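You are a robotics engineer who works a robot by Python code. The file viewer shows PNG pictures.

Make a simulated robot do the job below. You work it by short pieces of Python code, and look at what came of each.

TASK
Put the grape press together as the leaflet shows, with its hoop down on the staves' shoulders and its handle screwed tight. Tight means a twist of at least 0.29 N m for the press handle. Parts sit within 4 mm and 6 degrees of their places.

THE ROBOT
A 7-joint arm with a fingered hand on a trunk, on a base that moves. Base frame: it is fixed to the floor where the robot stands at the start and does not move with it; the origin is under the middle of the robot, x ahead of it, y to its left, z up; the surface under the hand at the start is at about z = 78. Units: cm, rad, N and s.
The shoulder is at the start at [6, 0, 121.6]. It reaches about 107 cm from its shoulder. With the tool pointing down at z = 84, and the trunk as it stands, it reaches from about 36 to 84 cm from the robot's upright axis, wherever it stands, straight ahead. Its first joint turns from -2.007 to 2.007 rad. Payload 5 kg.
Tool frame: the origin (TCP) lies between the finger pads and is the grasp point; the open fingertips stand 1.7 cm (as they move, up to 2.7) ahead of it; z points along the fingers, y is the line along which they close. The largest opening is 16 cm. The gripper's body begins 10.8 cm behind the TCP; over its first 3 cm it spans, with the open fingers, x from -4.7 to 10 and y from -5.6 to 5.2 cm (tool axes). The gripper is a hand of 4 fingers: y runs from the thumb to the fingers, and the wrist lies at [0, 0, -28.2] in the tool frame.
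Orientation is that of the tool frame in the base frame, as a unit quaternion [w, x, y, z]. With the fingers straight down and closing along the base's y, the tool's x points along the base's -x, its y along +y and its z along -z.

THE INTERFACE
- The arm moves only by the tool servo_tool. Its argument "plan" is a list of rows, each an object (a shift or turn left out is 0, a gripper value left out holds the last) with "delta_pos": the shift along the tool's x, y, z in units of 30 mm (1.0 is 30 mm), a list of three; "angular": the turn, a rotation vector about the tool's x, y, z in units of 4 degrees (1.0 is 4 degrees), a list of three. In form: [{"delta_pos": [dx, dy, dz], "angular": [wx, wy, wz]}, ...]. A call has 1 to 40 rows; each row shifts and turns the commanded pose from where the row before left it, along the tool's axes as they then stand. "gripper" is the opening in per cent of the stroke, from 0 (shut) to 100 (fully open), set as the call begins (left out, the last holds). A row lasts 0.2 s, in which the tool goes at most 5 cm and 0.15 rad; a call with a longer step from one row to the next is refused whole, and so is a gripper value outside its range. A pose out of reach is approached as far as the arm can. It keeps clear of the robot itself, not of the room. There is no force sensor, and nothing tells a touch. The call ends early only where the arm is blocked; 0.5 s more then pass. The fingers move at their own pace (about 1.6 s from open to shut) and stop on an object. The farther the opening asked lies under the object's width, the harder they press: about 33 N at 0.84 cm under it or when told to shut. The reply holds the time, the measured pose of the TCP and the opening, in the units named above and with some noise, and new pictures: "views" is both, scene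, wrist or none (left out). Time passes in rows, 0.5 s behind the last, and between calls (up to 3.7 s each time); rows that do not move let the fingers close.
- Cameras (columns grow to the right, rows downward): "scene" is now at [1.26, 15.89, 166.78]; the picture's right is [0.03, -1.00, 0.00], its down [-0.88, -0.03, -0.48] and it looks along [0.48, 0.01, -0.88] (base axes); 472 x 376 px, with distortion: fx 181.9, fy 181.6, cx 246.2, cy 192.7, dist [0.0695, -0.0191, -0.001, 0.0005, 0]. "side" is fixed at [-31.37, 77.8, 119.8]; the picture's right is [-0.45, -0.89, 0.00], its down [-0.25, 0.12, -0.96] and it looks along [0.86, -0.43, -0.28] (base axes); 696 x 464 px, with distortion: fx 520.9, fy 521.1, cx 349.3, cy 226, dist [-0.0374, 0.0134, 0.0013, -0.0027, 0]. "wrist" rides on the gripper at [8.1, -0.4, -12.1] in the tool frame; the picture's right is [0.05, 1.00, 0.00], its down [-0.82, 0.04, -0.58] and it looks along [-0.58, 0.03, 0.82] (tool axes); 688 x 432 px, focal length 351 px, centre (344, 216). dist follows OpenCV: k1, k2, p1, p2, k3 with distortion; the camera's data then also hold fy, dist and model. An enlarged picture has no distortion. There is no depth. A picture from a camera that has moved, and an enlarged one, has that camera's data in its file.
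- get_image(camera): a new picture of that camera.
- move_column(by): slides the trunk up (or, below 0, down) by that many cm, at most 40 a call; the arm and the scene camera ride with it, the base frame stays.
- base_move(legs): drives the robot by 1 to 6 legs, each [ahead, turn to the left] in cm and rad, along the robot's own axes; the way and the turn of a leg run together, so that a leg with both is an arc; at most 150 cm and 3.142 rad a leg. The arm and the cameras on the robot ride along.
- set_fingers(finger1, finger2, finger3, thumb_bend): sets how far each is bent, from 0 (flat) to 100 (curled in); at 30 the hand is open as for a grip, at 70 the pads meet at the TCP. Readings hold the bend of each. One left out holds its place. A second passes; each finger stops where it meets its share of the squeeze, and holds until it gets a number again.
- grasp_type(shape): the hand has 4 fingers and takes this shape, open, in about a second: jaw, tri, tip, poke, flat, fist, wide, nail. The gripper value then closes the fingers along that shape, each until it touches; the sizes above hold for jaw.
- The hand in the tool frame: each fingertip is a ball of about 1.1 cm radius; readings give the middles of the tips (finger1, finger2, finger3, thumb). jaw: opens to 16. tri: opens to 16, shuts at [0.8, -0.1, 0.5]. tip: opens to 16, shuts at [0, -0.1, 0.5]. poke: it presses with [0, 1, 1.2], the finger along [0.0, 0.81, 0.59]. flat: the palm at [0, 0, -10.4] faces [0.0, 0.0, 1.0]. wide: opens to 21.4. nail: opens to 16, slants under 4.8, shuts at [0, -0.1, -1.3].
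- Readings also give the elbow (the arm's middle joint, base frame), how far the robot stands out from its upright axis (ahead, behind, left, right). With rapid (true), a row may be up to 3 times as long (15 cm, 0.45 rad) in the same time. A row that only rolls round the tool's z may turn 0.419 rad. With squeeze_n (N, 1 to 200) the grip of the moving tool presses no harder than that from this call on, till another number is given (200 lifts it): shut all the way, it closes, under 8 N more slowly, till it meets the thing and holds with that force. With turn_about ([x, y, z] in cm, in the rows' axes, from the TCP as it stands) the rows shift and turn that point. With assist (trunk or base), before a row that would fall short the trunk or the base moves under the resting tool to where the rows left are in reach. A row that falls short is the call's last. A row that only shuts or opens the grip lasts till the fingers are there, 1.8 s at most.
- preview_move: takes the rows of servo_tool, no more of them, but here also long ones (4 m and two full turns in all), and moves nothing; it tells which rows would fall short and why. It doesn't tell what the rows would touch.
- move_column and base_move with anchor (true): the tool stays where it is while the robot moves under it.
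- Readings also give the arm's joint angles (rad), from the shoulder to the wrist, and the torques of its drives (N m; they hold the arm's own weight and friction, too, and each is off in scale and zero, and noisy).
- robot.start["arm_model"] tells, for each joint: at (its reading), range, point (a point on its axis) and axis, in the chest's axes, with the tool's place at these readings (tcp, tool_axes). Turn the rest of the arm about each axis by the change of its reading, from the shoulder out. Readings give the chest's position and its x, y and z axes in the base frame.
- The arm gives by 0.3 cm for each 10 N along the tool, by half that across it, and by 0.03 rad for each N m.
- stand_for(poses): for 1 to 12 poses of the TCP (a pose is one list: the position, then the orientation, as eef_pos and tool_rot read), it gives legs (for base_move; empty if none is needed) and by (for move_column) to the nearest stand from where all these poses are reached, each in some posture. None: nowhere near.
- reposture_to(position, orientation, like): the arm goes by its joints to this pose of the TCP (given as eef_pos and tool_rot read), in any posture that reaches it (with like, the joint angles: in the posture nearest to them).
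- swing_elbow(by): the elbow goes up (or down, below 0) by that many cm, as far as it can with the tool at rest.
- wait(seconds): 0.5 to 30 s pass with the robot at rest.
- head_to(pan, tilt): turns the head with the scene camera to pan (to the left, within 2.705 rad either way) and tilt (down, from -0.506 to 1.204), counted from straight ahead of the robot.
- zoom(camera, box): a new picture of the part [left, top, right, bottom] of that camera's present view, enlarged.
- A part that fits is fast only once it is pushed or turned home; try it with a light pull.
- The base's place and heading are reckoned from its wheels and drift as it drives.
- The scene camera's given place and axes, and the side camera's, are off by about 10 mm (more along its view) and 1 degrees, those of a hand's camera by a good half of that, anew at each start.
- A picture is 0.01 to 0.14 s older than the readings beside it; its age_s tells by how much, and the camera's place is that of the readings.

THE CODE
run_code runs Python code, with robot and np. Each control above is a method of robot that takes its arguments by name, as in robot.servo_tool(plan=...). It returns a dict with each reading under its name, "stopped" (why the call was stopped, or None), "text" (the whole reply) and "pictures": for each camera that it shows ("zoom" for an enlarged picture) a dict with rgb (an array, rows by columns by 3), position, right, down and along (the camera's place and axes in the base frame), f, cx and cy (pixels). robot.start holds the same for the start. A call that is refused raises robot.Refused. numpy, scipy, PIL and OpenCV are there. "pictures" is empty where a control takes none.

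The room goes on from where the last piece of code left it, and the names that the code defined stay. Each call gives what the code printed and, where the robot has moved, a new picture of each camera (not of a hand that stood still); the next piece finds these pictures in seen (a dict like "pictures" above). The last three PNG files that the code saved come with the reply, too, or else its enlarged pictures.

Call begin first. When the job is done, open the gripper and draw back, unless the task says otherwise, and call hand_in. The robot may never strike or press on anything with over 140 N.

Request:
begin()

```text
The code runs in /workdir/runs/start0.
t: 0.0
eef_pos: [47.34, 5.46, 115.47]
tool_rot: [-0.001, 0.0, 1.0, 0.001]
width: 15.99
shape: jaw
bend: [30.0, 30.0, 30.0, 30.0]
fingertips: [[3.01, 9.0, 0.68], [0.03, 8.98, 0.73], [-2.98, 8.97, 0.7], [-0.01, -9.21, 0.35]]
joint angles: [-0.34, 0.047, -0.213, 2.054, -0.326, 1.223, -1.787]
joint torques: [-0.07, -13.8, 0.01, -10.45, 0.15, 0.11, 0.0]
elbow: [11.39, 1.17, 160.33]
trunk travel left (down, up): [-82.5, 16.5]
robot x, y, heading: [0.03, 0.27, -0.003]
stands out: [52.7, 30.2, 34.5, 34.5]
chest position: [0.0, -0.08, 121.57]
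chest axes: [[1.0, 0.0, 0.0], [0.0, 1.0, -0.0001], [0.0, 0.0001, 1.0]]
head pan, tilt: [0.031, 1.068]
at 0 s; pictures: scene, wrist, side
```

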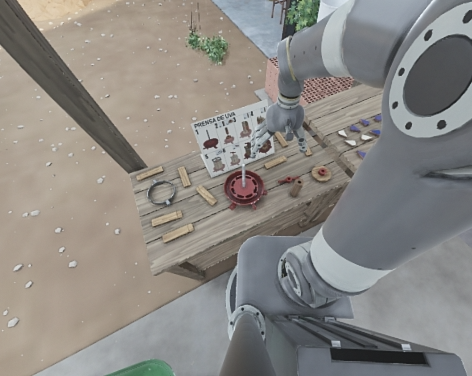

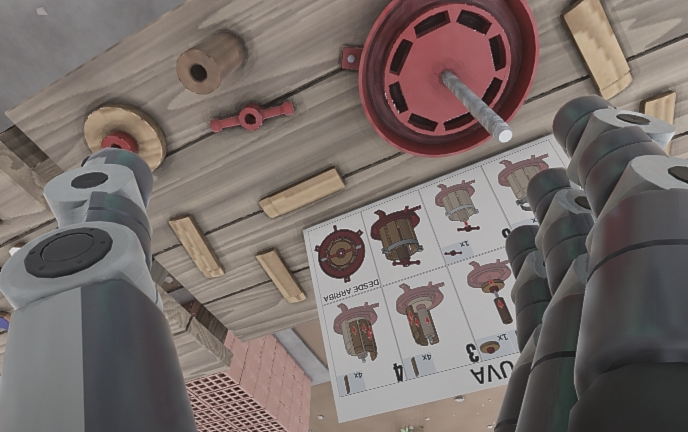

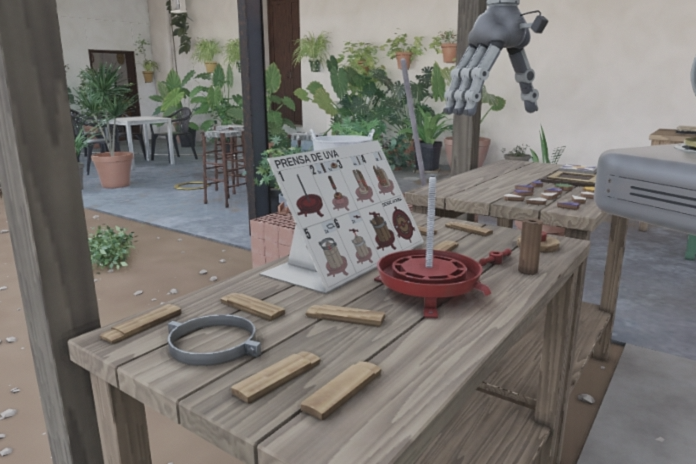

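```python
import numpy as np, cv2
from PIL import Image
print(robot.start.keys())
print(robot.start['arm_model'])
for k,v in robot.start['pictures'].items(): print(k,{a:b for a,b in v.items() if a!='rgb'})
r=robot.zoom(camera='side',box=[255,135,435,295]); Image.fromarray(r['pictures']['zoom']['rgb']).save('a.png')
print(r['pictures']['zoom']['rgb'].shape)
r=robot.zoom(camera='wrist',box=[295,130,595,430]); Image.fromarray(r['pictures']['zoom']['rgb'][::-1,::-1]).save('b.png')
r=robot.zoom(camera='scene',box=[120,90,350,270]); Image.fromarray(r['pictures']['zoom']['rgb']).save('c.png')
print(r['text'])
```

```text
dict_keys(['stopped', 'text', 't', 'eef_pos', 'tool_rot', 'width', 'shape', 'bend', 'fingertips', 'joint angles', 'joint torques', 'elbow', 'trunk travel left (down, up)', 'robot x, y, heading', 'stands out', 'chest position', 'chest axes', 'head pan, tilt', 'pictures', 'arm_model'])
{'at': [-0.33964, 0.04677, -0.21328, 2.05495, -0.3262, 1.22348, -1.78722], 'range': [[-1.95477, 1.95477], [-0.31416, 2.70526], [-2.56563, 2.56563], [0.03491, 2.56563], [-2.86234, 2.86234], [-2.86234, 2.86234], [-3.00197, 3.00197]], 'point': [[6.0, -0.01, -9.99], [6.0, -0.01, 0.01], [6.51, 0.17, 11.6], [11.62, 1.09, 38.47], [24.37, 2.68, 35.53], [47.27, 5.46, 22.02], [47.27, 5.46, 15.02]], 'axis': [[0.0, 0.0001, -1.0], [-0.3331, 0.9429, 0.0001], [0.044, 0.0155, 0.9989], [-0.1262, 0.992, -0.0098], [0.8566, 0.104, -0.5053], [0.1862, 0.8457, -0.5002], [0.0002, 0.0, -1.0]], 'slides': [False, False, False, False, False, False, False], 'tcp': [47.28, 5.46, -6.15], 'tool_axes': [[-1.0, 0.0002, -0.0002], [0.0002, 1.0, 0.0], [0.0002, 0.0, -1.0]]}
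scene {'position': array([  1.26,  15.89, 166.78]), 'right': array([ 3.130e-02, -9.995e-01,  1.000e-04]), 'down': array([-0.8759, -0.0275, -0.4817]), 'along': array([ 0.4815,  0.015 , -0.8763]), 'f': 181.9, 'cx': 246.2, 'cy': 192.7, 'fy': 181.6, 'dist': array([ 0.0695, -0.0191, -0.001 ,  0.0005,  0.    ]), 'model': 'radial', 'age_s': 0.026}
wrist {'position': array([ 39.23,   5.03, 127.6 ]), 'right': array([-5.170e-02,  9.987e-01, -1.000e-04]), 'down': array([0.8153, 0.0423, 0.5774]), 'along': array([ 0.5767,  0.0298, -0.8164]), 'f': 350.8, 'cx': 344.0, 'cy': 216.0, 'age_s': 0.042}
side {'position': array([-31.37,  77.8 , 119.8 ]), 'right': array([-0.4506, -0.8927,  0.    ]), 'down': array([-0.2476,  0.125 , -0.9608]), 'along': array([ 0.8577, -0.4329, -0.2774]), 'f': 520.9, 'cx': 349.3, 'cy': 226.0, 'fy': 521.1, 'dist': array([-0.0374,  0.0134,  0.0013, -0.0027,  0.    ]), 'model': 'radial', 'age_s': 0.096}
(460, 696, 3)
2.10 times; it has an f, cx and cy of its own
at 0 s; pictures: a.png, b.png, c.png
```

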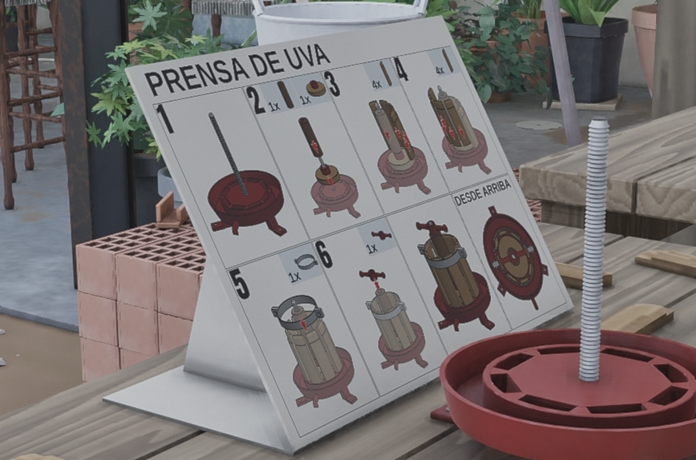

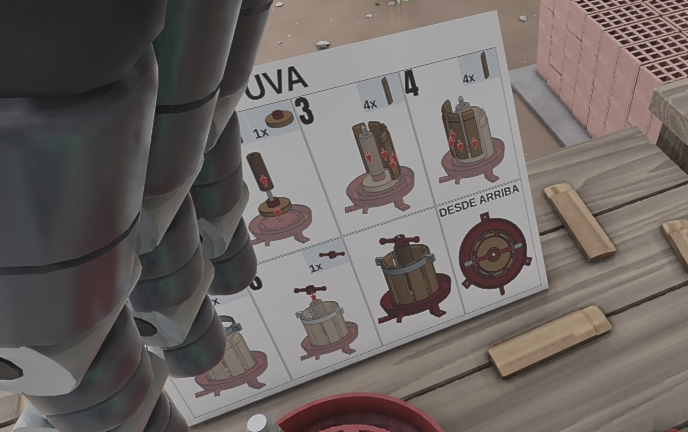

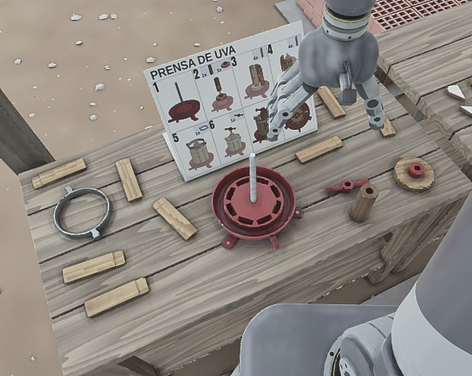

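```python
def Z(cam,box,name,flip=False):
    r=robot.zoom(camera=cam,box=[int(b) for b in box]); p=r['pictures']['zoom']
    im=p['rgb'][::-1,::-1] if flip else p['rgb']
    Image.fromarray(np.ascontiguousarray(im)).save(name); return p
Z('side',[290,148,406,225],'a.png')
Z('side',[305,200,421,277],'b.png')
Z('wrist',[305,195,425,290],'c.png',True)
```

```text
at 0 s; pictures: a.png, b.png, c.png
```

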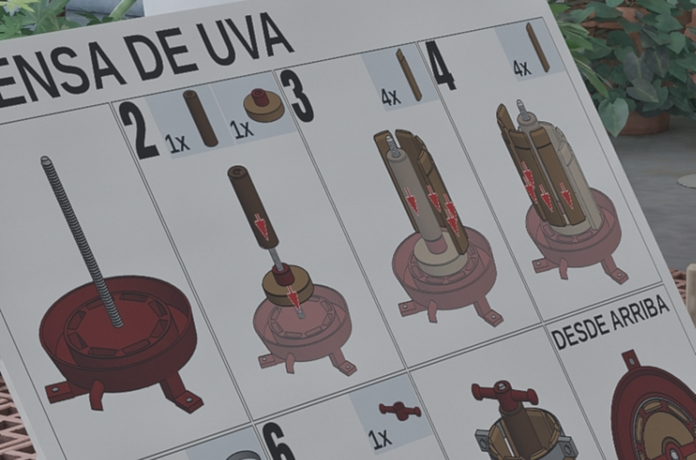

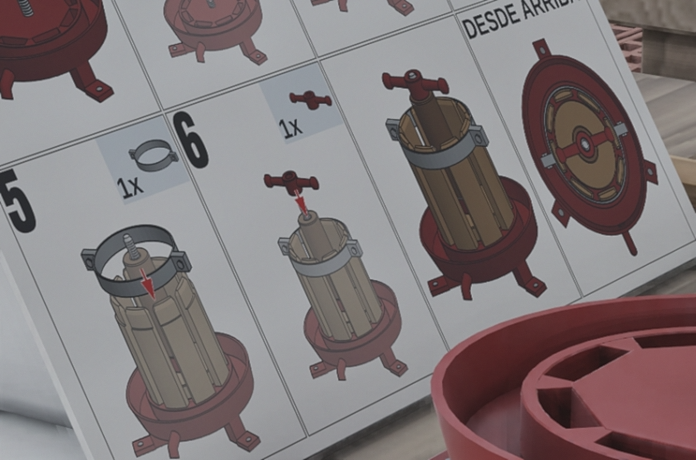

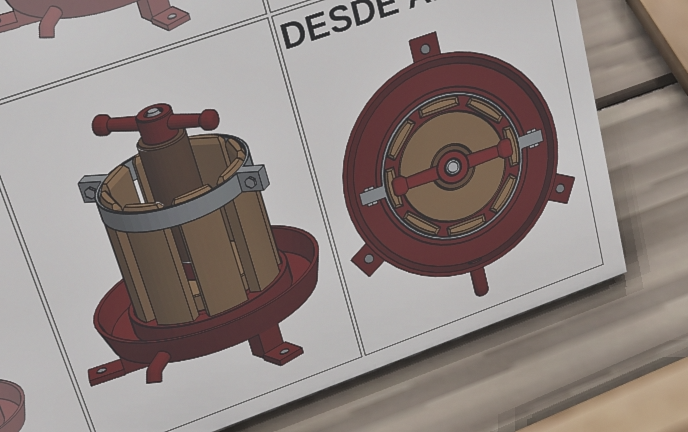

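```python
Z('wrist',[320,280,520,400],'a.png',True)
Z('wrist',[340,0,570,160],'b.png',True)
Z('wrist',[70,10,330,180],'c.png',True)
```

```text
at 0 s; pictures: a.png, b.png, c.png
```

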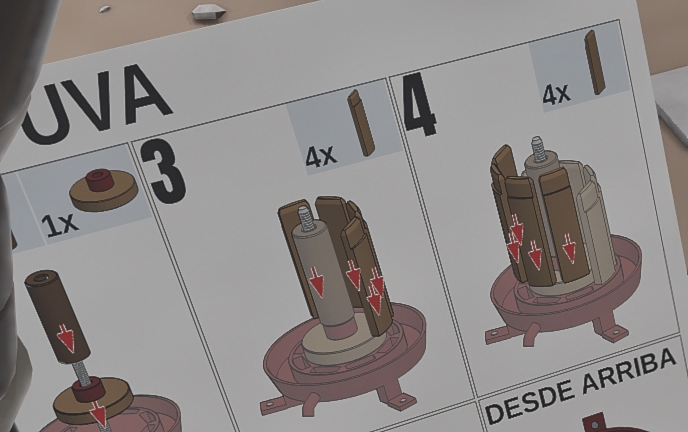

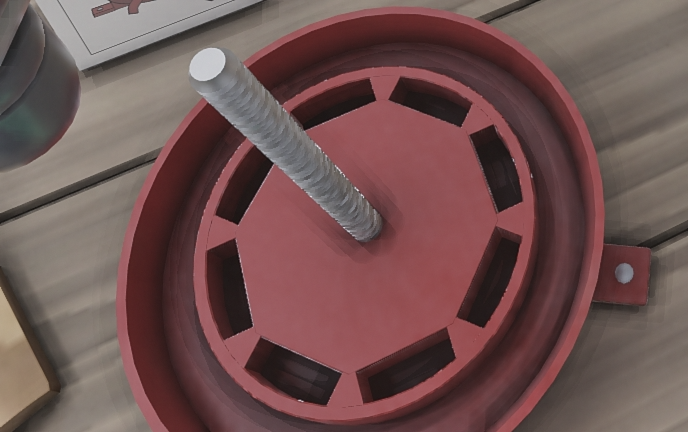

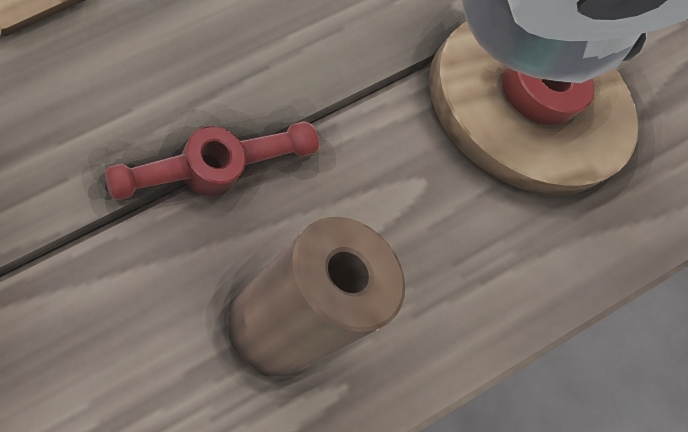

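```python
from scipy.spatial.transform import Rotation as Rot
np.set_printoptions(precision=3,suppress=True,linewidth=150)
def q2R(q): return Rot.from_quat([q[1],q[2],q[3],q[0]]).as_matrix()
def R2q(R):
    q=Rot.from_matrix(R).as_quat(); return [float(q[3]),float(q[0]),float(q[1]),float(q[2])]
def Kof(p): return np.array([[p['f'],0,p['cx']],[0,p.get('fy',p['f']),p['cy']],[0,0,1.]])
def ray(p,u,v):
    d=p.get('dist',None)
    if d is not None:
        x,y=cv2.undistortPoints(np.array([[[u,v]]],float),Kof(p),np.array(d,float))[0,0]
    else: x=(u-p['cx'])/p['f']; y=(v-p['cy'])/p.get('fy',p['f'])
    r=x*np.array(p['right'])+y*np.array(p['down'])+np.array(p['along'])
    return np.array(p['position'],float),r/np.linalg.norm(r)
def onz(p,u,v,z):
    o,r=ray(p,u,v); return o+r*(z-o[2])/r[2]
def proj(p,X):
    X=np.atleast_2d(np.array(X,float)); d=X-np.array(p['position'])
    c=np.stack([d@np.array(p['right']),d@np.array(p['down']),d@np.array(p['along'])],1)
    dist=np.array(p['dist'],float) if p.get('dist',None) is not None else np.zeros(5)
    return cv2.projectPoints(c,np.zeros(3),np.zeros(3),Kof(p),dist)[0][:,0,:]
def tri(obs):
    A=np.zeros((3,3));b=np.zeros(3)
    rs=[ray(*o) for o in obs]
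    for o,r in rs:
        M=np.eye(3)-np.outer(r,r);A+=M;b+=M@o
    X=np.linalg.solve(A,b)
    return X,[float(np.linalg.norm(np.cross(X-o,r))) for o,r in rs]
P0=robot.start['pictures']
W,S,C=P0['wrist'],P0['side'],P0['scene']
print('rod top',tri([(W,505,135),(S,432.5,178),(C,243.5,165)]))
print('rod bot',tri([(W,447,76),(S,429,266),(C,243.5,186)]))
print('sleeve top',tri([(W,198.5,72.5),(S,532,222),(C,299.5,182.5)]))
for n,uv in dict(s1=(149,172),s2=(183,177),s3=(205,194),s4=(166,218),s5=(178,233),s6=(276,162),s7=(281,139),s8=(308,148),hoop=(160,193),handle=(289,180),plate=(321,174)).items():
    print(n,onz(C,*uv,79))
for n,uv in dict(s1=(141,322),s2=(253,305),s3=(345,315),s4=(275,374),s5=(342,388),hoop=(212,340)).items():
    print(n,onz(S,*uv,79))
for n,uv in dict(s3=(597,47),s6=(302,192),s7=(281,275),s8=(196,245),handle=(251,117),plate=(125,135)).items():
    print(n,onz(W,*uv,79))
Z('side',[60,280,290,430],'a.png')
Z('side',[220,280,400,430],'b.png')
Z('side',[360,165,570,325],'c.png')
```

```text
rod top (array([ 50.239,  18.579, 101.096]), [0.777293701752098, 0.33164488878293347, 1.0165139590725214])
rod bot (array([50.161, 18.534, 82.918]), [0.9094851255745934, 0.30037730514916544, 1.1220755101032538])
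sleeve top (array([49.802, -9.366, 88.833]), [0.9161052347598895, 0.4197184639135458, 0.8332787381063629])
s1 [61.328 73.814 79.   ]
s2 [58.621 53.924 79.   ]
s3 [47.968 39.884 79.   ]
s4 [33.592 57.454 79.   ]
s5 [26.068 49.814 79.   ]
s6 [71.244  0.061 79.   ]
s7 [90.1   -3.979 79.   ]
s8 [ 82.756 -20.383  79.   ]
hoop [47.815 64.147 79.   ]
handle [58.522 -6.732 79.   ]
plate [ 63.134 -25.295  79.   ]
s1 [57.663 73.152 79.   ]
s2 [55.752 53.795 79.   ]
s3 [44.313 40.448 79.   ]
s4 [31.714 57.799 79.   ]
s5 [24.286 50.802 79.   ]
hoop [45.758 63.587 79.   ]
s3 [45.74  37.427 79.   ]
s6 [69.161 -0.232 79.   ]
s7 [88.089 -4.595 79.   ]
s8 [ 81.335 -19.506  79.   ]
handle [57.111 -7.223 79.   ]
plate [ 60.761 -25.852  79.   ]
at 0 s; pictures: a.png, b.png, c.png
```

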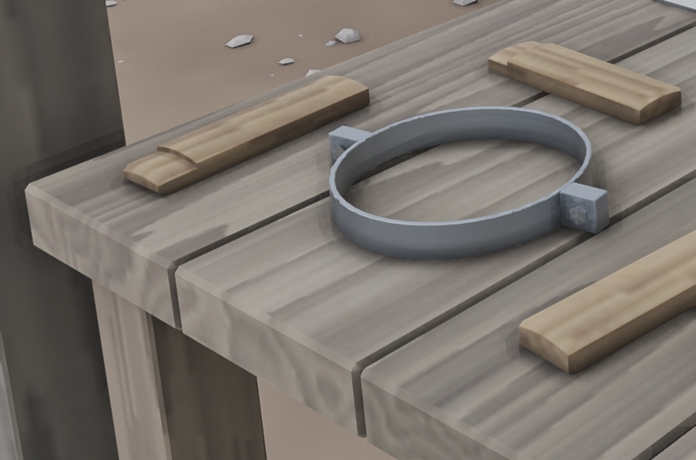

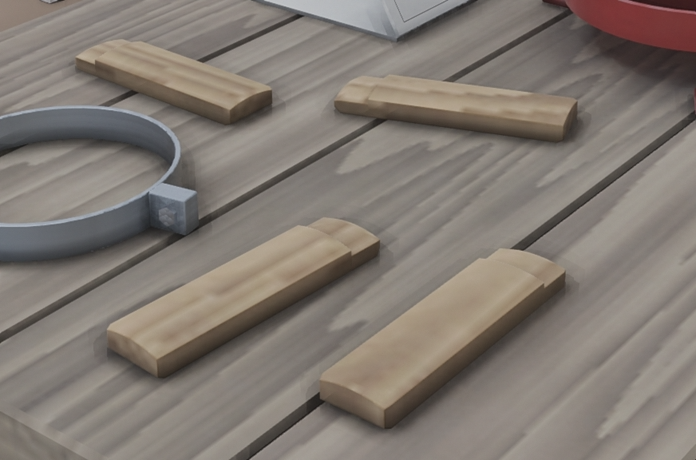

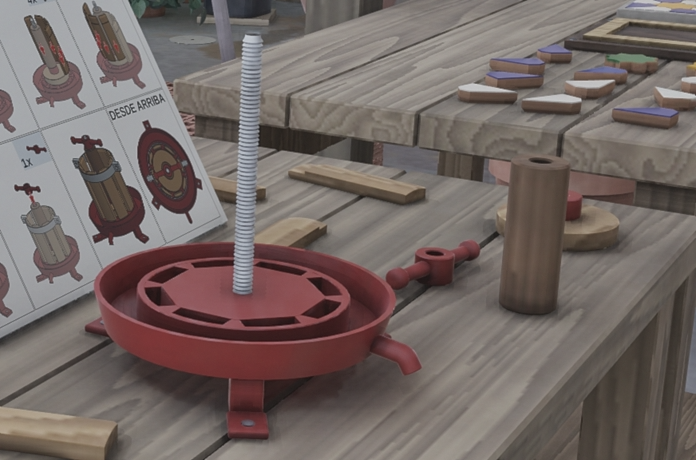

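```python
import time, os
class St: pass
G=St(); G.last=robot.start; G.log=[]
def upd(r):
    if 'eef_pos' in r: G.last=r
    return r
def cur(): return np.array(G.last['eef_pos'],float),q2R(G.last['tool_rot'])
def rows_between(p0,R0,p1,R1,step=2.5,astep=0.12,n=None):
    rv=Rot.from_matrix(R0.T@R1).as_rotvec(); d=np.array(p1,float)-p0
    if n is None: n=max(1,int(np.ceil(max(np.linalg.norm(d)/step,np.linalg.norm(rv)/astep)-1e-9)))
    rows=[];R=R0
    for i in range(n):
        rows.append({'delta_pos':[float(x) for x in R.T@d/n/3.0],'angular':[float(x) for x in rv/n/np.radians(4)]})
        R=R@Rot.from_rotvec(rv/n).as_matrix()
    return rows
def show(r=None):
    r=r or G.last
    print({k:r[k] for k in ['t','eef_pos','tool_rot','width','joint angles','stopped'] if k in r})
p,R=cur()
r=upd(robot.servo_tool(plan=rows_between(p,R,p+[0,0,3],R),views='wrist'));print(r['text']);print(r.keys())
for i in range(5):
    r=upd(robot.servo_tool(plan=[{'delta_pos':[0,0,0]}]));show()
r=robot.get_image(camera='wrist');print(r['text'],r.keys())
print(robot.preview_move(plan=rows_between(p,R,p+[0,0,3],R)))
```

```text
t: 0.8
eef_pos: [47.21, 5.6, 118.32]
tool_rot: [0.0, 0.0, 1.0, 0.001]
width: 15.99
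shape: jaw
bend: [30.0, 30.0, 30.0, 30.0]
fingertips: [[3.01, 9.0, 0.68], [0.03, 8.98, 0.73], [-2.98, 8.97, 0.7], [-0.01, -9.21, 0.35]]
joint angles: [-0.34, 0.014, -0.208, 2.011, -0.365, 1.314, -1.808]
joint torques: [0.39, -13.08, -0.04, -10.87, 0.08, 0.13, -0.04]
elbow: [10.56, 0.92, 160.17]
joints allow a turn about the tool's z of: [4.712, -1.047]
trunk travel left (down, up): [-82.5, 16.5]
robot x, y, heading: [0.03, 0.27, -0.003]
stands out: [52.7, 30.2, 34.5, 34.5]
chest position: [0.01, -0.08, 121.57]
chest axes: [[1.0, 0.0, -0.0001], [0.0, 1.0, -0.0001], [0.0001, 0.0001, 1.0]]
head pan, tilt: [0.031, 1.068]
dict_keys(['stopped', 'text', 't', 'eef_pos', 'tool_rot', 'width', 'shape', 'bend', 'fingertips', 'joint angles', 'joint torques', 'elbow', "joints allow a turn about the tool's z of", 'trunk travel left (down, up)', 'robot x, y, heading', 'stands out', 'chest position', 'chest axes', 'head pan, tilt', 'pictures'])
{'t': 1.1, 'eef_pos': [47.2, 5.58, 118.31], 'tool_rot': [-0.001, 0.0, 1.0, 0.001], 'width': 15.99, 'joint angles': [-0.34, 0.016, -0.208, 2.011, -0.365, 1.316, -1.808], 'stopped': None}
{'t': 1.4, 'eef_pos': [47.21, 5.58, 118.29], 'tool_rot': [-0.001, 0.0, 1.0, 0.001], 'width': 15.99, 'joint angles': [-0.34, 0.016, -0.208, 2.011, -0.365, 1.316, -1.808], 'stopped': None}
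{'t': 1.7, 'eef_pos': [47.21, 5.58, 118.29], 'tool_rot': [-0.001, 0.0, 1.0, 0.001], 'width': 15.99, 'joint angles': [-0.34, 0.016, -0.208, 2.011, -0.365, 1.316, -1.808], 'stopped': None}
{'t': 2.0, 'eef_pos': [47.2, 5.58, 118.29], 'tool_rot': [-0.001, 0.0, 1.0, 0.001], 'width': 15.99, 'joint angles': [-0.34, 0.016, -0.208, 2.011, -0.365, 1.316, -1.808], 'stopped': None}
{'t': 2.3, 'eef_pos': [47.2, 5.58, 118.29], 'tool_rot': [-0.001, 0.0, 1.0, 0.001], 'width': 15.99, 'joint angles': [-0.34, 0.016, -0.208, 2.011, -0.365, 1.316, -1.808], 'stopped': None}
taken dict_keys(['stopped', 'text', 'taken', 'pictures'])
{'stopped': None, 'text': 'every row is in reach\nfingertips at the last pose, as now bent (base frame): [[44.3, 14.5, 120.7], [47.3, 14.5, 120.7], [50.3, 14.5, 120.7], [47.3, -3.7, 121.0]]', 'every row is in reach': '', 'fingertips at the last pose, as now bent (base frame)': [[44.3, 14.5, 120.7], [47.3, 14.5, 120.7], [50.3, 14.5, 120.7], [47.3, -3.7, 121.0]], 'pictures': {}}
at 2 s; pictures: scene, wrist, side
```

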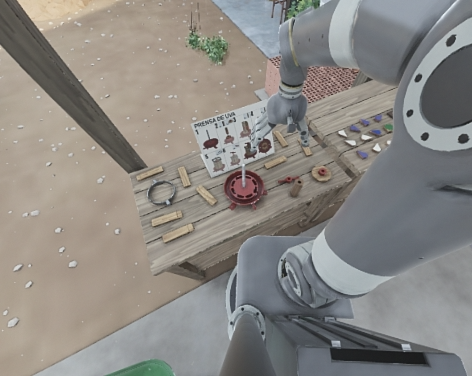

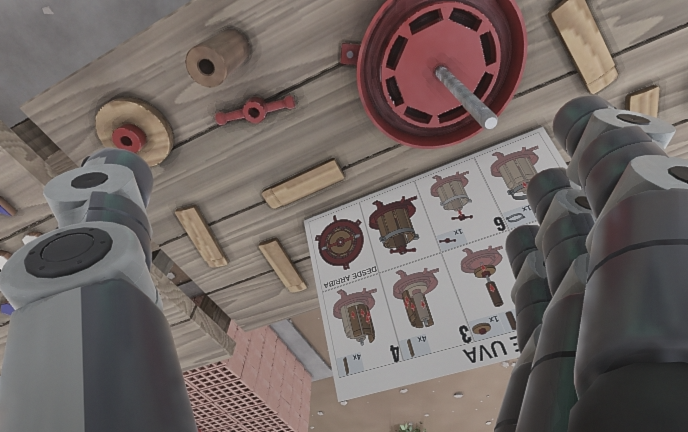

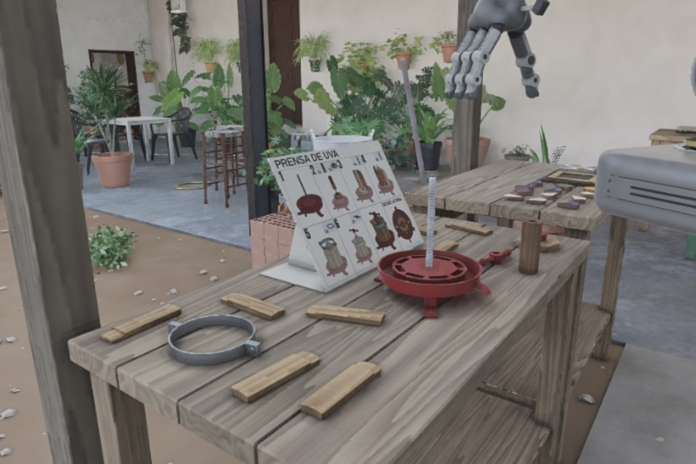

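```python
AM=robot.start['arm_model']
AT=np.array(AM['at']);AP=np.array(AM['point']);AX=np.array(AM['axis']);AX/=np.linalg.norm(AX,axis=1)[:,None];RNG=np.array(AM['range'])
def fk(q,full=False):
    R=np.eye(3);t=np.zeros(3);pts=[];axs=[]
    for i in range(7):
        pts.append(R@AP[i]+t);axs.append(R@AX[i])
        Ri=Rot.from_rotvec(AX[i]*(q[i]-AT[i])).as_matrix()
        t=t+R@(AP[i]-Ri@AP[i]);R=R@Ri
    p=R@np.array(AM['tcp'])+t;Rt=R@np.array(AM['tool_axes']).T
    return (p,Rt,np.array(pts),np.array(axs)) if full else (p,Rt)
def chest():
    return np.array(G.last['chest position']),np.array(G.last['chest axes']).T
print(fk(G.last['joint angles'])[0]+chest()[0])
for n,(a,b) in dict(TL=((265,158),(191,124)),TR=((377,141),(266,100)),BL=((325,292),(210,177)),BR=((424,243),(275,153))).items():
    print(n,tri([(S,*a),(C,*b)]))
def Rtool(yaw,tilt=0,roll=0):
    # tool pointing down; yaw = azimuth of the tool's -x axis (camera is on the opposite side); tilt>0 swings the fingers toward the camera side (+x)
    R0=np.array([[-1,0,0],[0,1,0],[0,0,-1.]])
    return Rot.from_euler('z',yaw,degrees=True).as_matrix()@R0@Rot.from_euler('y',tilt,degrees=True).as_matrix()@Rot.from_euler('x',roll,degrees=True).as_matrix()
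def perr(p1,R1):
    p,R=cur(); return np.array(p1)-p,np.degrees(Rot.from_matrix(R1@R.T).as_rotvec())
def servo(rows,**kw):
    r=None
    for i in range(0,len(rows),40):
        r=upd(robot.servo_tool(plan=rows[i:i+40],**kw))
        if r['stopped']: print('STOPPED',r['stopped']); break
    return r
def settle(n=2): return upd(robot.servo_tool(plan=[{'delta_pos':[0,0,0]}]*n))
def go(p1,R1=None,step=2.5,astep=0.12,fix=0,check=True,**kw):
    p,R=cur()
    if R1 is None: R1=R
    p1=np.array(p1,float)
    rows=rows_between(p,R,p1,R1,step,astep)
    if check and len(rows)<=40 and 'assist' not in kw:
        pv=robot.preview_move(plan=rows)
        if 'every row is in reach' not in pv['text']: raise RuntimeError(pv['text'])
    r=servo(rows+[{'delta_pos':[0,0,0]}],**kw)
    if r['stopped']: raise RuntimeError(r['stopped'])
    for i in range(fix):
        e,a=perr(p1,R1)
        if np.linalg.norm(e)<0.04 and np.linalg.norm(a)<0.15: break
        p,R=cur(); r=servo(rows_between(p,R,p1,R1)+[{'delta_pos':[0,0,0]}])
    return r
def snap(cam='wrist'):
    p=robot.get_image(camera=cam)['pictures'][cam]; p=dict(p); p['tcp'],p['R']=cur(); p['q']=np.array(G.last['joint angles']); return p
CAL=[]
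CAL.append(snap())
for pos,yaw,tilt in [([50,18,114],0,15),([50,18,114],35,25),([52,20,114],70,20),([50,16,114],20,0),([48,16,114],-30,20),([52,18,114],-55,10)]:
    Rr=Rtool(yaw,tilt)
    try:
        go(pos,Rr); settle(); print(pos,yaw,tilt,*perr(pos,Rr),G.last['joint angles'],G.last['chest position']); CAL.append(snap())
    except RuntimeError as e: print(e)
def mosaic(ims,name,cols=2):
    h=max(i.shape[0] for i in ims);w=max(i.shape[1] for i in ims);rows=(len(ims)+cols-1)//cols
    M=np.zeros((h*rows,w*cols,3),np.uint8)
    for k,i in enumerate(ims): M[(k//cols)*h:(k//cols)*h+i.shape[0],(k%cols)*w:(k%cols)*w+i.shape[1]]=i
    Image.fromarray(M).save(name)
mosaic([c['rgb'] for c in CAL[1:]],'a.png')
```

```text
[ 47.193   5.47  118.276]
TL (array([ 73.302,  44.949, 103.55 ]), [0.35074814811400296, 0.35074814811399946])
TR (array([ 92.51 ,   7.593, 103.298]), [0.8499452807160165, 0.8499452807160203])
BL (array([59.355, 38.294, 77.675]), [0.7752988522276865, 0.7752988522276961])
BR (array([79.813, -0.425, 76.495]), [0.6329216176053634, 0.6329216176053428])
[50, 18, 114] 0 15 [-0.09  0.24  0.01] [ 0.227  0.182 -0.03 ] [-0.417, 0.374, -0.103, 1.684, -0.356, 1.593, -1.768] [0.02, -0.07, 121.57]
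[50, 18, 114] 35 25 [ 0.01 -0.11 -0.11] [-0.28   0.076 -0.01 ] [-0.429, 0.506, 0.007, 1.524, -0.668, 1.868, -2.325] [0.01, -0.07, 121.57]
[52, 20, 114] 70 20 [-0.06 -0.18  0.08] [ 0.069 -0.187  0.129] [-0.468, 0.456, 0.086, 1.585, -0.759, 1.667, -2.662] [0.01, -0.06, 121.57]
[50, 16, 114] 20 0 [ 0.18  0.15 -0.05] [ 0.133 -0.093 -0.036] [-0.353, 0.182, -0.007, 1.927, -0.335, 1.216, -1.908] [-0.01, -0.08, 121.57]
[48, 16, 114] -30 20 [-0.23 -0.01 -0.05] [-0.206  0.273 -0.179] [-0.298, 0.318, -0.099, 1.789, -0.188, 1.562, -1.417] [0.01, -0.08, 121.57]
[52, 18, 114] -55 10 [ 0.07  0.15 -0.02] [-0.054 -0.454  0.209] [-0.45, 0.29, -0.206, 1.801, -0.129, 1.342, -0.85] [0.0, -0.07, 121.62]
at 16 s; pictures: scene, wrist, side, a.png
```

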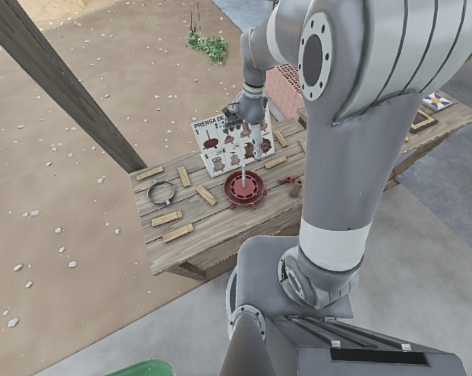

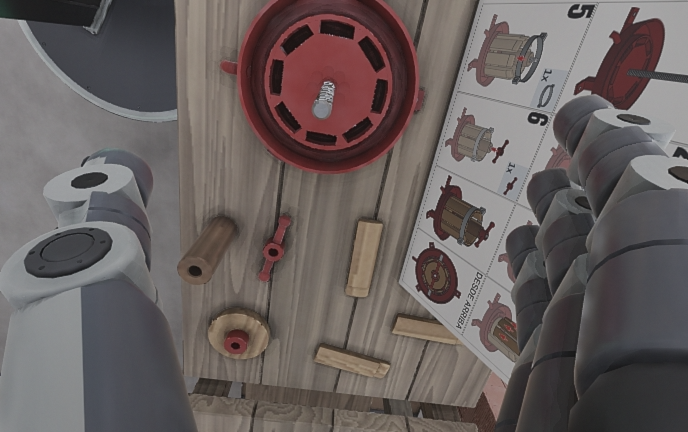

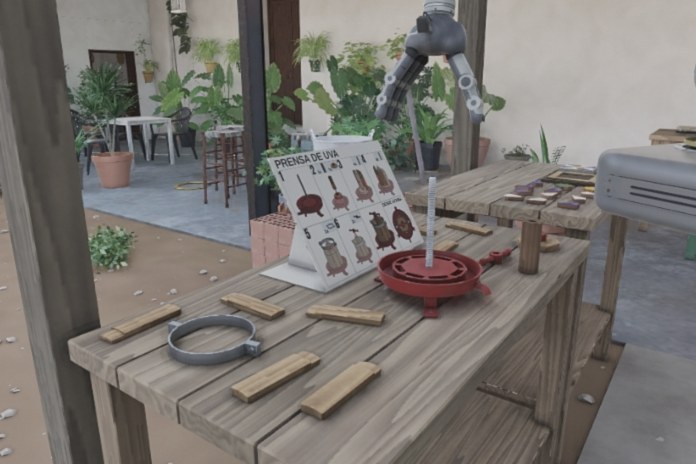

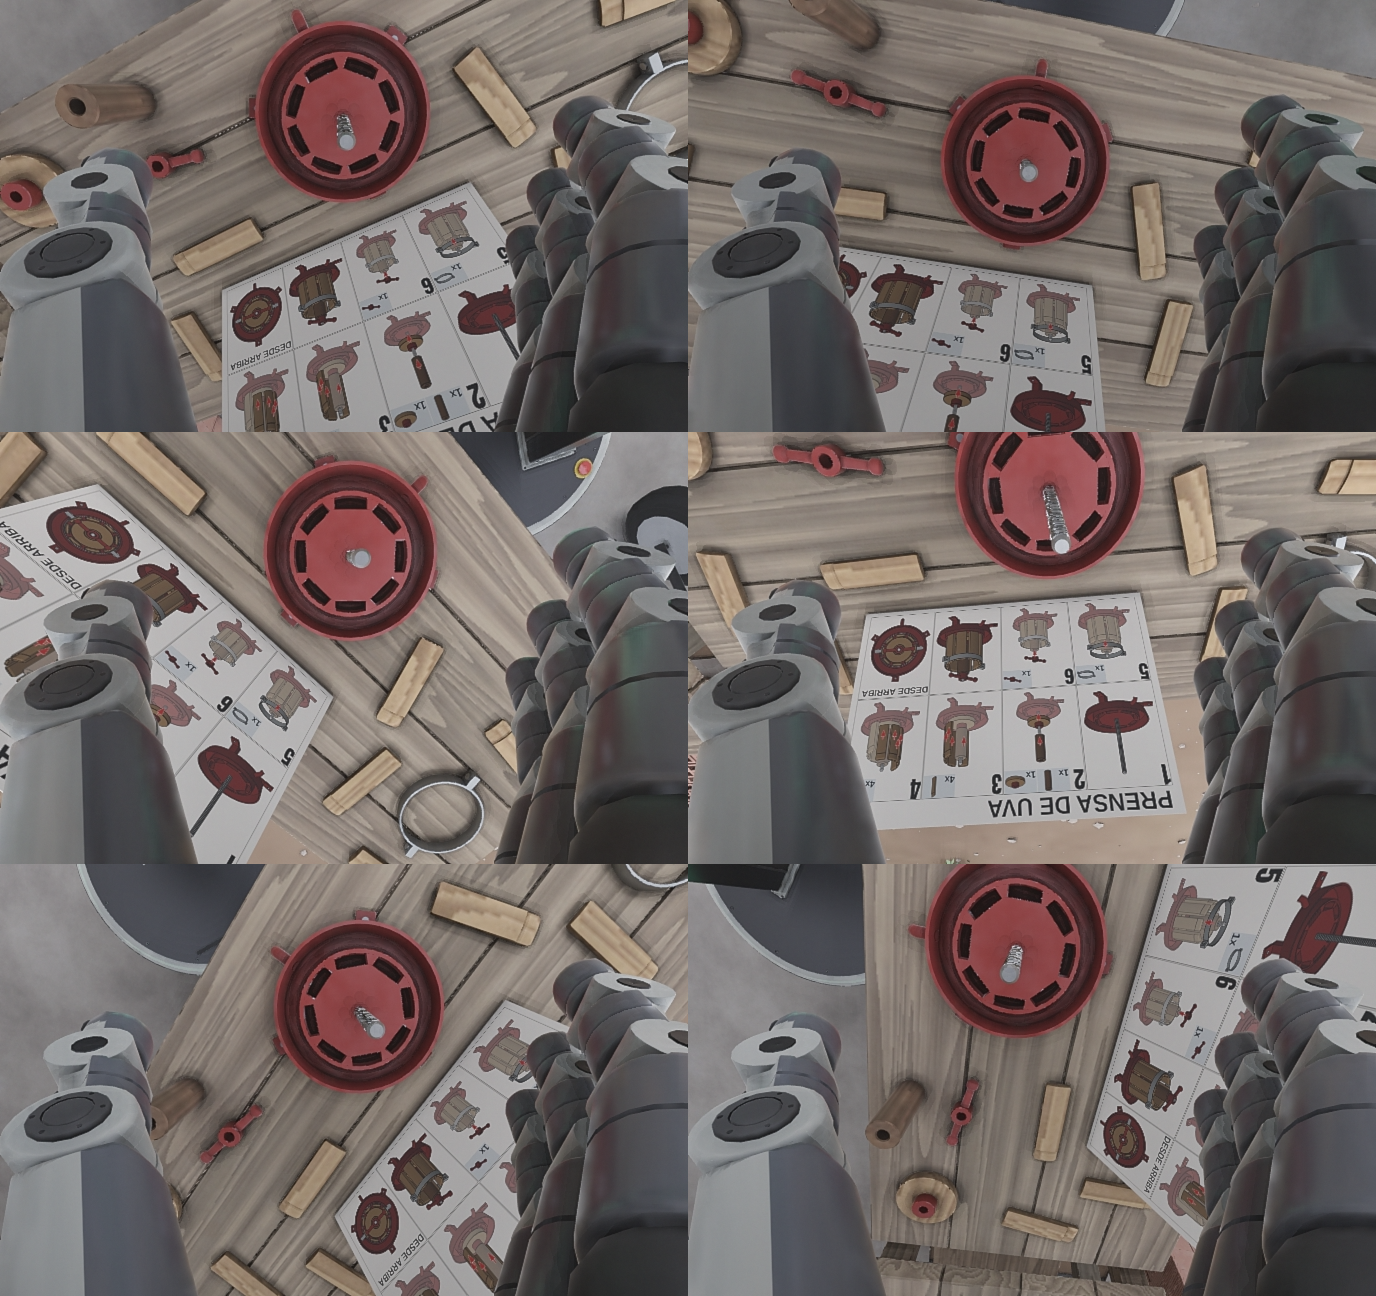

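```python
for pos,yaw,tilt,roll in [([56,2,112],-20,10,15),([58,-8,108],0,20,0),([58,-8,108],30,20,20),([50,8,112],20,5,20),([48,30,112],25,5,-20),([45,38,108],40,15,0),([42,42,108],70,15,0),([48,22,112],30,-8,0),([50,18,110],25,30,0)]:
    Rr=Rtool(yaw,tilt,roll)
    try:
        go(pos,Rr); settle(); print(pos,yaw,tilt,*perr(pos,Rr),G.last['joint angles'],G.last['chest position']); CAL.append(snap())
    except RuntimeError as e: print(e)
mosaic([c['rgb'] for c in CAL[7:]],'a.png',3)
for c in CAL:
    Rc=np.array([c['right'],c['down'],c['along']]).T
    print(c['R'].T@(c['position']-c['tcp']),np.degrees(Rot.from_matrix(c['R'].T@Rc).as_rotvec()))
```

```text
[56, 2, 112] -20 10 [-0.09 -0.1   0.04] [0.501 0.129 0.131] [-0.279, 0.48, -0.197, 1.602, -0.557, 1.593, -1.593] [0.01, -0.08, 121.62]
[58, -8, 108] 0 20 [-0.07 -0.12 -0.11] [-0.133  0.303 -0.093] [0.024, 0.632, -0.154, 1.459, -0.468, 1.674, -2.255] [0.02, -0.09, 121.6]
[58, -8, 108] 30 20 [0.2  0.11 0.18] [-0.103 -0.134  0.168] [-0.201, 0.496, -0.147, 1.742, -0.81, 1.304, -2.21] [0.01, -0.08, 121.6]
[50, 8, 112] 20 5 [ 0.16 -0.11 -0.15] [-0.14  -0.063 -0.313] [-0.426, 0.22, -0.033, 1.979, -0.735, 1.267, -1.691] [0.0, -0.07, 121.6]
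[48, 30, 112] 25 5 [-0.11  0.17  0.08] [ 0.422 -0.152  0.355] [-0.318, 0.379, 0.136, 1.763, -0.033, 1.309, -2.07] [0.01, -0.08, 121.57]
[45, 38, 108] 40 15 [-0.2  -0.15 -0.02] [-0.278  0.467 -0.205] [-0.663, 0.614, 0.147, 1.471, -0.525, 1.566, -1.918] [0.03, -0.03, 121.55]
[42, 42, 108] 70 15 [0.21 0.02 0.06] [-0.134 -0.385  0.013] [-0.737, 0.632, 0.243, 1.456, -0.682, 1.588, -2.236] [0.02, -0.02, 121.55]
[48, 22, 112] 30 -8 [-0.12 -0.03 -0.1 ] [0.068 0.206 0.045] [-0.377, 0.136, 0.11, 2.051, -0.267, 0.949, -1.852] [0.02, -0.04, 121.55]
[50, 18, 110] 25 30 [-0.11 -0.04  0.04] [-0.105 -0.173 -0.064] [-0.386, 0.621, 0.019, 1.477, -0.639, 1.908, -2.211] [0.05, -0.02, 121.54]
[  8.104  -0.476 -12.155] [-28.105 -26.921  84.06 ]
[  8.007  -0.353 -12.279] [-28.153 -26.623  84.026]
[  7.996  -0.489 -12.116] [-28.094 -26.613  83.983]
[  8.185  -0.397 -12.21 ] [-28.048 -26.755  83.873]
[  8.122  -0.41  -12.011] [-28.224 -26.757  84.038]
[  8.113  -0.473 -12.053] [-28.018 -26.667  84.054]
[  8.127  -0.303 -12.11 ] [-28.256 -26.746  84.024]
[  8.054  -0.405 -12.141] [-28.234 -26.588  83.954]
[  8.012  -0.512 -12.024] [-28.116 -26.71   84.064]
[  7.916  -0.576 -12.269] [-28.04  -26.822  84.004]
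[  7.962  -0.289 -12.099] [-28.119 -26.748  84.191]
[  8.072  -0.584 -12.136] [-28.36  -26.629  84.006]
[  8.187  -0.512 -12.046] [-28.1   -26.581  84.047]
[  8.291  -0.483 -12.017] [-28.06  -26.731  84.018]
[  8.057  -0.461 -11.931] [-28.135 -26.623  84.098]
[  8.156  -0.416 -12.161] [-28.126 -26.782  84.039]
at 38 s; pictures: scene, wrist, side
```

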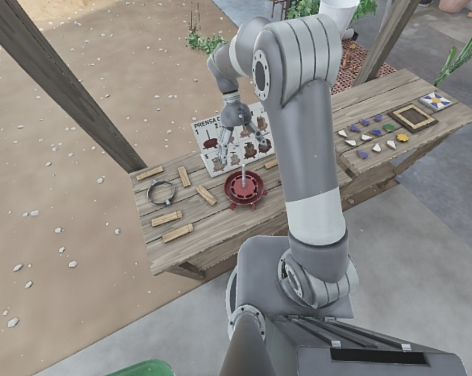

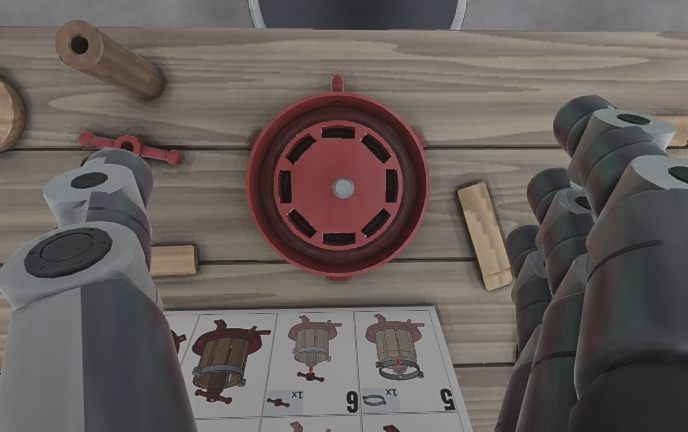

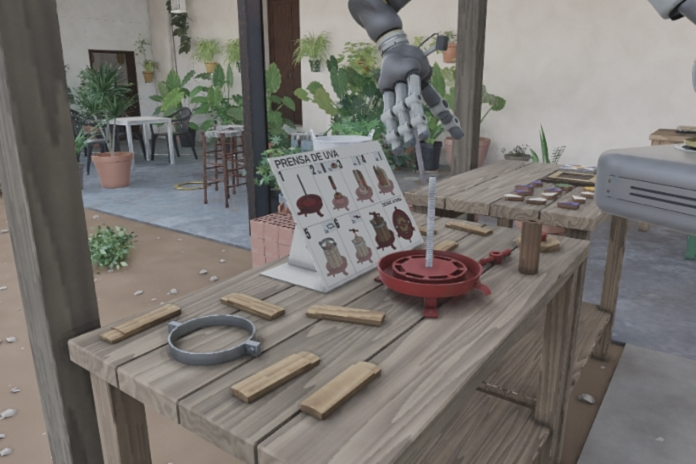

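```python
from scipy.optimize import least_squares
from scipy.sparse import lil_matrix
def RC(p): 
    R=np.array([p['right'],p['down'],p['along']],float).T
    u,s,vt=np.linalg.svd(R); return u@vt
fm=np.full((432,688),255,np.uint8)
cv2.fillPoly(fm,[np.array([[0,235],[35,170],[85,140],[160,145],[165,300],[210,432],[0,432]])],0)
cv2.fillPoly(fm,[np.array([[485,432],[500,220],[525,160],[548,90],[688,90],[688,432]])],0)
sift=cv2.SIFT_create(nfeatures=4000,contrastThreshold=0.015)
def feats(p,mask=None):
    g=cv2.cvtColor(p['rgb'],cv2.COLOR_RGB2GRAY)
    k,d=sift.detectAndCompute(g,mask); return np.array([x.pt for x in k])-0.25,d
FE=[feats(c,fm) for c in CAL]
bf=cv2.BFMatcher()
pairs=[]
for i in range(len(CAL)):
    for j in range(i+1,len(CAL)):
        m=bf.knnMatch(FE[i][1],FE[j][1],k=2)
        for a,b in m:
            if a.distance<0.7*b.distance:
                X,e=tri([(CAL[i],*FE[i][0][a.queryIdx]),(CAL[j],*FE[j][0][a.trainIdx])])
                if max(e)<0.8 and 70<X[2]<108: pairs.append(((i,a.queryIdx),(j,a.trainIdx)))
par={}
def fnd(a):
    while par.setdefault(a,a)!=a: a=par[a]
    return a
for a,b in pairs: par[fnd(a)]=fnd(b)
tr={}
for a in list(par): tr.setdefault(fnd(a),[]).append(a)
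tracks=[t for t in tr.values() if len(t)>=3 and len(set(a[0] for a in t))==len(t)]
print(len(pairs),len(tracks))
ci=np.array([a[0] for t in tracks for a in t]);pi=np.array([k for k,t in enumerate(tracks) for a in t]);uv=np.array([FE[a[0]][0][a[1]] for t in tracks for a in t])
TC0=np.mean([c['R'].T@(c['position']-c['tcp']) for c in CAL],0); RC0=Rot.from_matrix([c['R'].T@RC(c) for c in CAL]).mean().as_matrix()
print(TC0,RC0)
def resid(x,Ps,Rs,ret=False):
    dR=Rot.from_rotvec(x[3:6]).as_matrix()
    P=Ps+Rs@x[:3];R=Rs@dR;f=350.8+x[6]
    d=np.c_[(uv-[344+x[7],216+x[8]])/f,np.ones(len(uv))];d=np.einsum('nij,nj->ni',R[ci],d);d/=np.linalg.norm(d,axis=1)[:,None]
    M=np.eye(3)-d[:,:,None]*d[:,None,:]
    A=np.zeros((len(tracks),3,3));b=np.zeros((len(tracks),3));np.add.at(A,pi,M);np.add.at(b,pi,np.einsum('nij,nj->ni',M,P[ci]))
    X=np.linalg.solve(A,b[:,:,None])[:,:,0]
    c=np.einsum('nji,nj->ni',R[ci],X[pi]-P[ci]);e=c[:,:2]/c[:,2:]*f+[344+x[7],216+x[8]]-uv
    return (e,X) if ret else e.ravel()
for nm,Ps,Rs in [('cam',np.array([c['position'] for c in CAL]),np.array([RC(c) for c in CAL])),('eef',np.array([c['tcp']+c['R']@TC0 for c in CAL]),np.array([c['R']@RC0 for c in CAL]))]:
    for free in (6,7,9):
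        s=least_squares(lambda y:resid(np.r_[y,np.zeros(9-free)],Ps,Rs),np.zeros(free),loss='cauchy',f_scale=0.7)
        e=np.linalg.norm(s.fun.reshape(-1,2),axis=1);print(nm,s.x[:3],np.degrees(s.x[3:6]),s.x[6:],np.median(e),np.percentile(e,90))
```

```text
14520 1503
[  8.085  -0.446 -12.11 ] [[ 0.052 -0.815 -0.577]
 [ 0.999  0.042  0.03 ]
 [-0.    -0.577  0.816]]
cam [-0.101  0.64   0.43 ] [0.139 0.319 0.524] [] 0.6019263040154371 1.77158930960399
cam [-0.1    0.634  0.157] [0.128 0.315 0.524] [2.132] 0.5959643040955735 1.7713510462171345
cam [-0.125  0.584  0.184] [0.179 0.296 0.525] [ 1.926 -0.297 -0.724] 0.5961215574479238 1.7669960004363046
eef [0.112 0.367 0.375] [-0.119  0.03   0.672] [] 0.7683173311226125 1.893266298195276
eef [0.113 0.357 0.096] [-0.133  0.029  0.667] [2.191] 0.7715912765544868 1.8938692888209427
eef [0.142 0.255 0.161] [-0.023  0.03   0.667] [ 1.696  0.239 -1.513] 0.7664596849404882 1.8673305712224593
at 38 s; pictures: none, as the robot has not moved
```

```python
N=len(CAL)
Ps=np.array([c['position'] for c in CAL]);Rs=np.array([RC(c) for c in CAL])
e,X=resid(np.r_[-0.1,0.64,0.43,np.radians([.139,.319,.524]),0,0,0],Ps,Rs,True)
def resfree(y):
    g=y[:6];d=y[6:].reshape(N,6)
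    P=Ps+d[:,:3];R=Rot.from_rotvec(d[:,3:]).as_matrix()@Rs
    return np.r_[resid(np.r_[g,0,0,0],P,R),(d[:,:3]/0.1*0.3).ravel(),(d[:,3:]/0.003*0.3).ravel()]
t0=time.time()
s=least_squares(resfree,np.r_[-0.1,0.64,0.43,np.radians([.139,.319,.524]),np.zeros(6*N)],loss='soft_l1',f_scale=0.4,x_scale=np.tile([.1,.1,.1,.002,.002,.002],N+1),max_nfev=25)
print(time.time()-t0)
e=np.linalg.norm(s.fun[:2*len(uv)].reshape(-1,2),axis=1);print(s.x[:3],np.degrees(s.x[3:6]),np.median(e),np.percentile(e,90))
d=s.x[6:].reshape(N,6)
Pt=Ps+d[:,:3];Rt=Rot.from_rotvec(d[:,3:]).as_matrix()@Rs
for i,c in enumerate(CAL):
    pe=c['tcp']+c['R']@TC0;Re=c['R']@RC0
    pf,Rf=fk(c['q']);pf=pf+[0.01,-0.07,121.57]+Rf@TC0;Rf=Rf@RC0
    print(i,Pt[i]-Ps[i],np.degrees(d[i,3:]),'|',Pt[i]-pe,np.degrees(Rot.from_matrix(Rt[i]@Re.T).as_rotvec()),'|',Pt[i]-pf,np.degrees(Rot.from_matrix(Rt[i]@Rf.T).as_rotvec()))
```

```text
3.3464462757110596
[-0.041  0.706  0.344] [0.092 0.204 0.603] 0.27681928759438623 1.5847503351749632
0 [ 0.075  0.057 -0.105] [ 0.06  -0.07   0.105] | [ 0.056  0.027 -0.061] [-0.071 -0.186  0.011] | [ 0.066  0.094 -0.04 ] [ 0.031 -0.131  0.093]
1 [-0.03  -0.001 -0.048] [-0.042 -0.009 -0.019] | [0.089 0.093 0.096] [ 0.019  0.034 -0.004] | [ 0.021  0.179 -0.006] [0.017 0.038 0.036]
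2 [-0.004  0.043  0.013] [-0.07   0.001 -0.019] | [ 0.089  0.057 -0.019] [-0.087  0.089  0.038] | [0.085 0.067 0.027] [-0.116 -0.006 -0.051]
3 [ 0.298 -0.042 -0.071] [-0.125  0.192 -0.059] | [ 0.232 -0.08   0.058] [-0.16   0.12   0.103] | [0.245 0.11  0.056] [-0.129  0.084  0.053]
4 [-0.063 -0.063 -0.015] [ 0.053 -0.188 -0.046] | [-0.109 -0.042 -0.114] [ 0.112 -0.259 -0.061] | [-0.143  0.079 -0.051] [ 0.08  -0.253  0.019]
5 [0.192 0.032 0.043] [-0.016  0.129  0.006] | [ 0.139  0.031 -0.001] [-0.012  0.244  0.004] | [0.173 0.177 0.025] [-0.081  0.071  0.092]
6 [-0.037 -0.051 -0.026] [0.058 0.016 0.091] | [ 0.057  0.064 -0.019] [ 0.005 -0.085  0.086] | [0.081 0.122 0.038] [-0.063 -0.028  0.011]
7 [-0.017 -0.035  0.005] [-0.031  0.022  0.068] | [ 0.031 -0.001  0.018] [0.098 0.016 0.156] | [0.005 0.168 0.073] [0.132 0.043 0.067]
8 [-0.042  0.062  0.134] [ 0.121  0.03  -0.021] | [-0.003 -0.003  0.029] [ 0.104  0.043 -0.051] | [0.015 0.137 0.013] [0.091 0.044 0.043]
9 [-0.094  0.007 -0.025] [0.086 0.081 0.067] | [0.135 0.06  0.099] [-0.015 -0.004  0.103] | [0.084 0.144 0.061] [0.097 0.009 0.15 ]
10 [ 0.099 -0.144  0.09 ] [0.039 0.06  0.029] | [0.159 0.032 0.016] [ 0.057  0.007 -0.125] | [ 0.026  0.045 -0.008] [0.029 0.027 0.013]
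11 [-0.009  0.025  0.002] [-0.014 -0.038 -0.063] | [ 0.058 -0.097 -0.02 ] [ 0.197 -0.059 -0.051] | [0.004 0.072 0.026] [ 0.007 -0.05  -0.045]
12 [-0.144  0.045 -0.011] [-0.064 -0.214 -0.091] | [-0.189 -0.079 -0.047] [-0.092 -0.099 -0.086] | [-0.122  0.047 -0.048] [-0.206 -0.179 -0.166]
13 [0.003 0.08  0.057] [-0.048 -0.123 -0.089] | [-0.039 -0.142  0.02 ] [-0.099 -0.174 -0.074] | [-0.008  0.024 -0.03 ] [-0.123 -0.177 -0.2  ]
14 [-0.058 -0.103  0.029] [ 0.043 -0.067  0.027] | [-0.005 -0.09  -0.145] [ 0.072  0.02  -0.002] | [ 0.009  0.006 -0.077] [ 0.025 -0.005 -0.089]
15 [ 0.043  0.035 -0.047] [-0.015  0.048 -0.002] | [-0.002  0.047  0.032] [-0.048 -0.013 -0.006] | [ 0.098  0.098 -0.02 ] [-0.059  0.025  0.065]
at 38 s; pictures: none, as the robot has not moved
```

```python
HE=s.x[:6].copy()
TCAM=TC0+RC0@HE[:3]; RCAM=RC0@Rot.from_rotvec(HE[3:]).as_matrix()
print(TCAM,RCAM)
e,XB=resid(np.r_[HE,0,0,0],Pt,Rt,True)
good=np.array([np.linalg.norm(e[pi==k],axis=1).max()<0.8 and len(tracks[k])>=5 for k in range(len(tracks))])
print(np.histogram(XB[good,2],bins=np.arange(76,85,0.2)))
def setcam(p,P,R):
    p=dict(p);p['position']=np.array(P);p['right'],p['down'],p['along']=R.T;return p
CB=[setcam(CAL[i],Pt[i]+Rt[i]@HE[:3],Rt[i]@Rot.from_rotvec(HE[3:]).as_matrix()) for i in range(N)]
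FKB=np.array([0.05,0.09,0.0])
def toolpose(p=None):
    # best estimate of the tool pose: mean of TCP reading, joint model and (if given) the hand camera's data
    pe,Re=cur();pf,Rf=fk(G.last['joint angles']);c,Rc=chest();pf=c+Rc@pf;Rf=Rc@Rf
    Pl=[pe,pf+Rc@FKB];Rl=[Re,Rf]
    if p is not None:
        Rw=RC(p)@RC0.T;Pl.append(np.array(p['position'])-Rw@TC0);Rl.append(Rw)
    return np.mean(Pl,0),Rot.from_matrix(Rl).mean().as_matrix()
def wsnap(box=None):
    p=dict(robot.get_image(camera='wrist')['pictures']['wrist'] if box is None else robot.zoom(camera='wrist',box=[int(round(b)) for b in box])['pictures']['zoom'])
    P,R=toolpose(p);p=setcam(p,P+R@TCAM,R@RCAM);p['tcp']=P;p['R']=R;return p
def save(im,name):
    if isinstance(im,dict): im=im['rgb']
    Image.fromarray(np.ascontiguousarray(im)).save(name)
w=wsnap([240,110,440,260]);save(w,'a.png');print({k:v for k,v in w.items() if k!='rgb'})
w2=wsnap([270,110,410,185]);save(w2,'b.png')
w3=wsnap([270,180,410,255]);save(w3,'c.png')
```

```text
[  7.309  -0.446 -12.237] [[ 0.045 -0.817 -0.575]
 [ 0.999  0.032  0.034]
 [-0.009 -0.576  0.817]]
(array([ 0,  0,  0,  0,  0,  0,  0,  0,  1, 11, 66, 30,  2, 10,  9,  8, 14, 35,  4,  4,  7,  1,  6,  1,  1,  5,  1,  2,  1,  1,  5,  2,  1,  1,  1,
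        2,  1,  1,  2,  2,  2,  4,  0,  0]), array([76. , 76.2, 76.4, 76.6, 76.8, 77. , 77.2, 77.4, 77.6, 77.8, 78. , 78.2, 78.4, 78.6, 78.8, 79. , 79.2, 79.4, 79.6, 79.8, 80. , 80.2, 80.4,
       80.6, 80.8, 81. , 81.2, 81.4, 81.6, 81.8, 82. , 82.2, 82.4, 82.6, 82.8, 83. , 83.2, 83.4, 83.6, 83.8, 84. , 84.2, 84.4, 84.6, 84.8]))
{'position': array([ 50.133,  17.553, 124.241]), 'right': array([-0.454,  0.89 ,  0.033]), 'down': array([0.889, 0.45 , 0.089]), 'along': array([ 0.064,  0.07 , -0.995]), 'f': 1010.4, 'cx': 355.5, 'cy': 305.3, 'age_s': 0.034, 'tcp': array([ 50.1  ,  18.071, 109.99 ]), 'R': array([[-0.783, -0.423, -0.455],
       [-0.367,  0.906, -0.21 ],
       [ 0.501,  0.003, -0.865]])}
at 38 s; pictures: a.png, b.png, c.png
```

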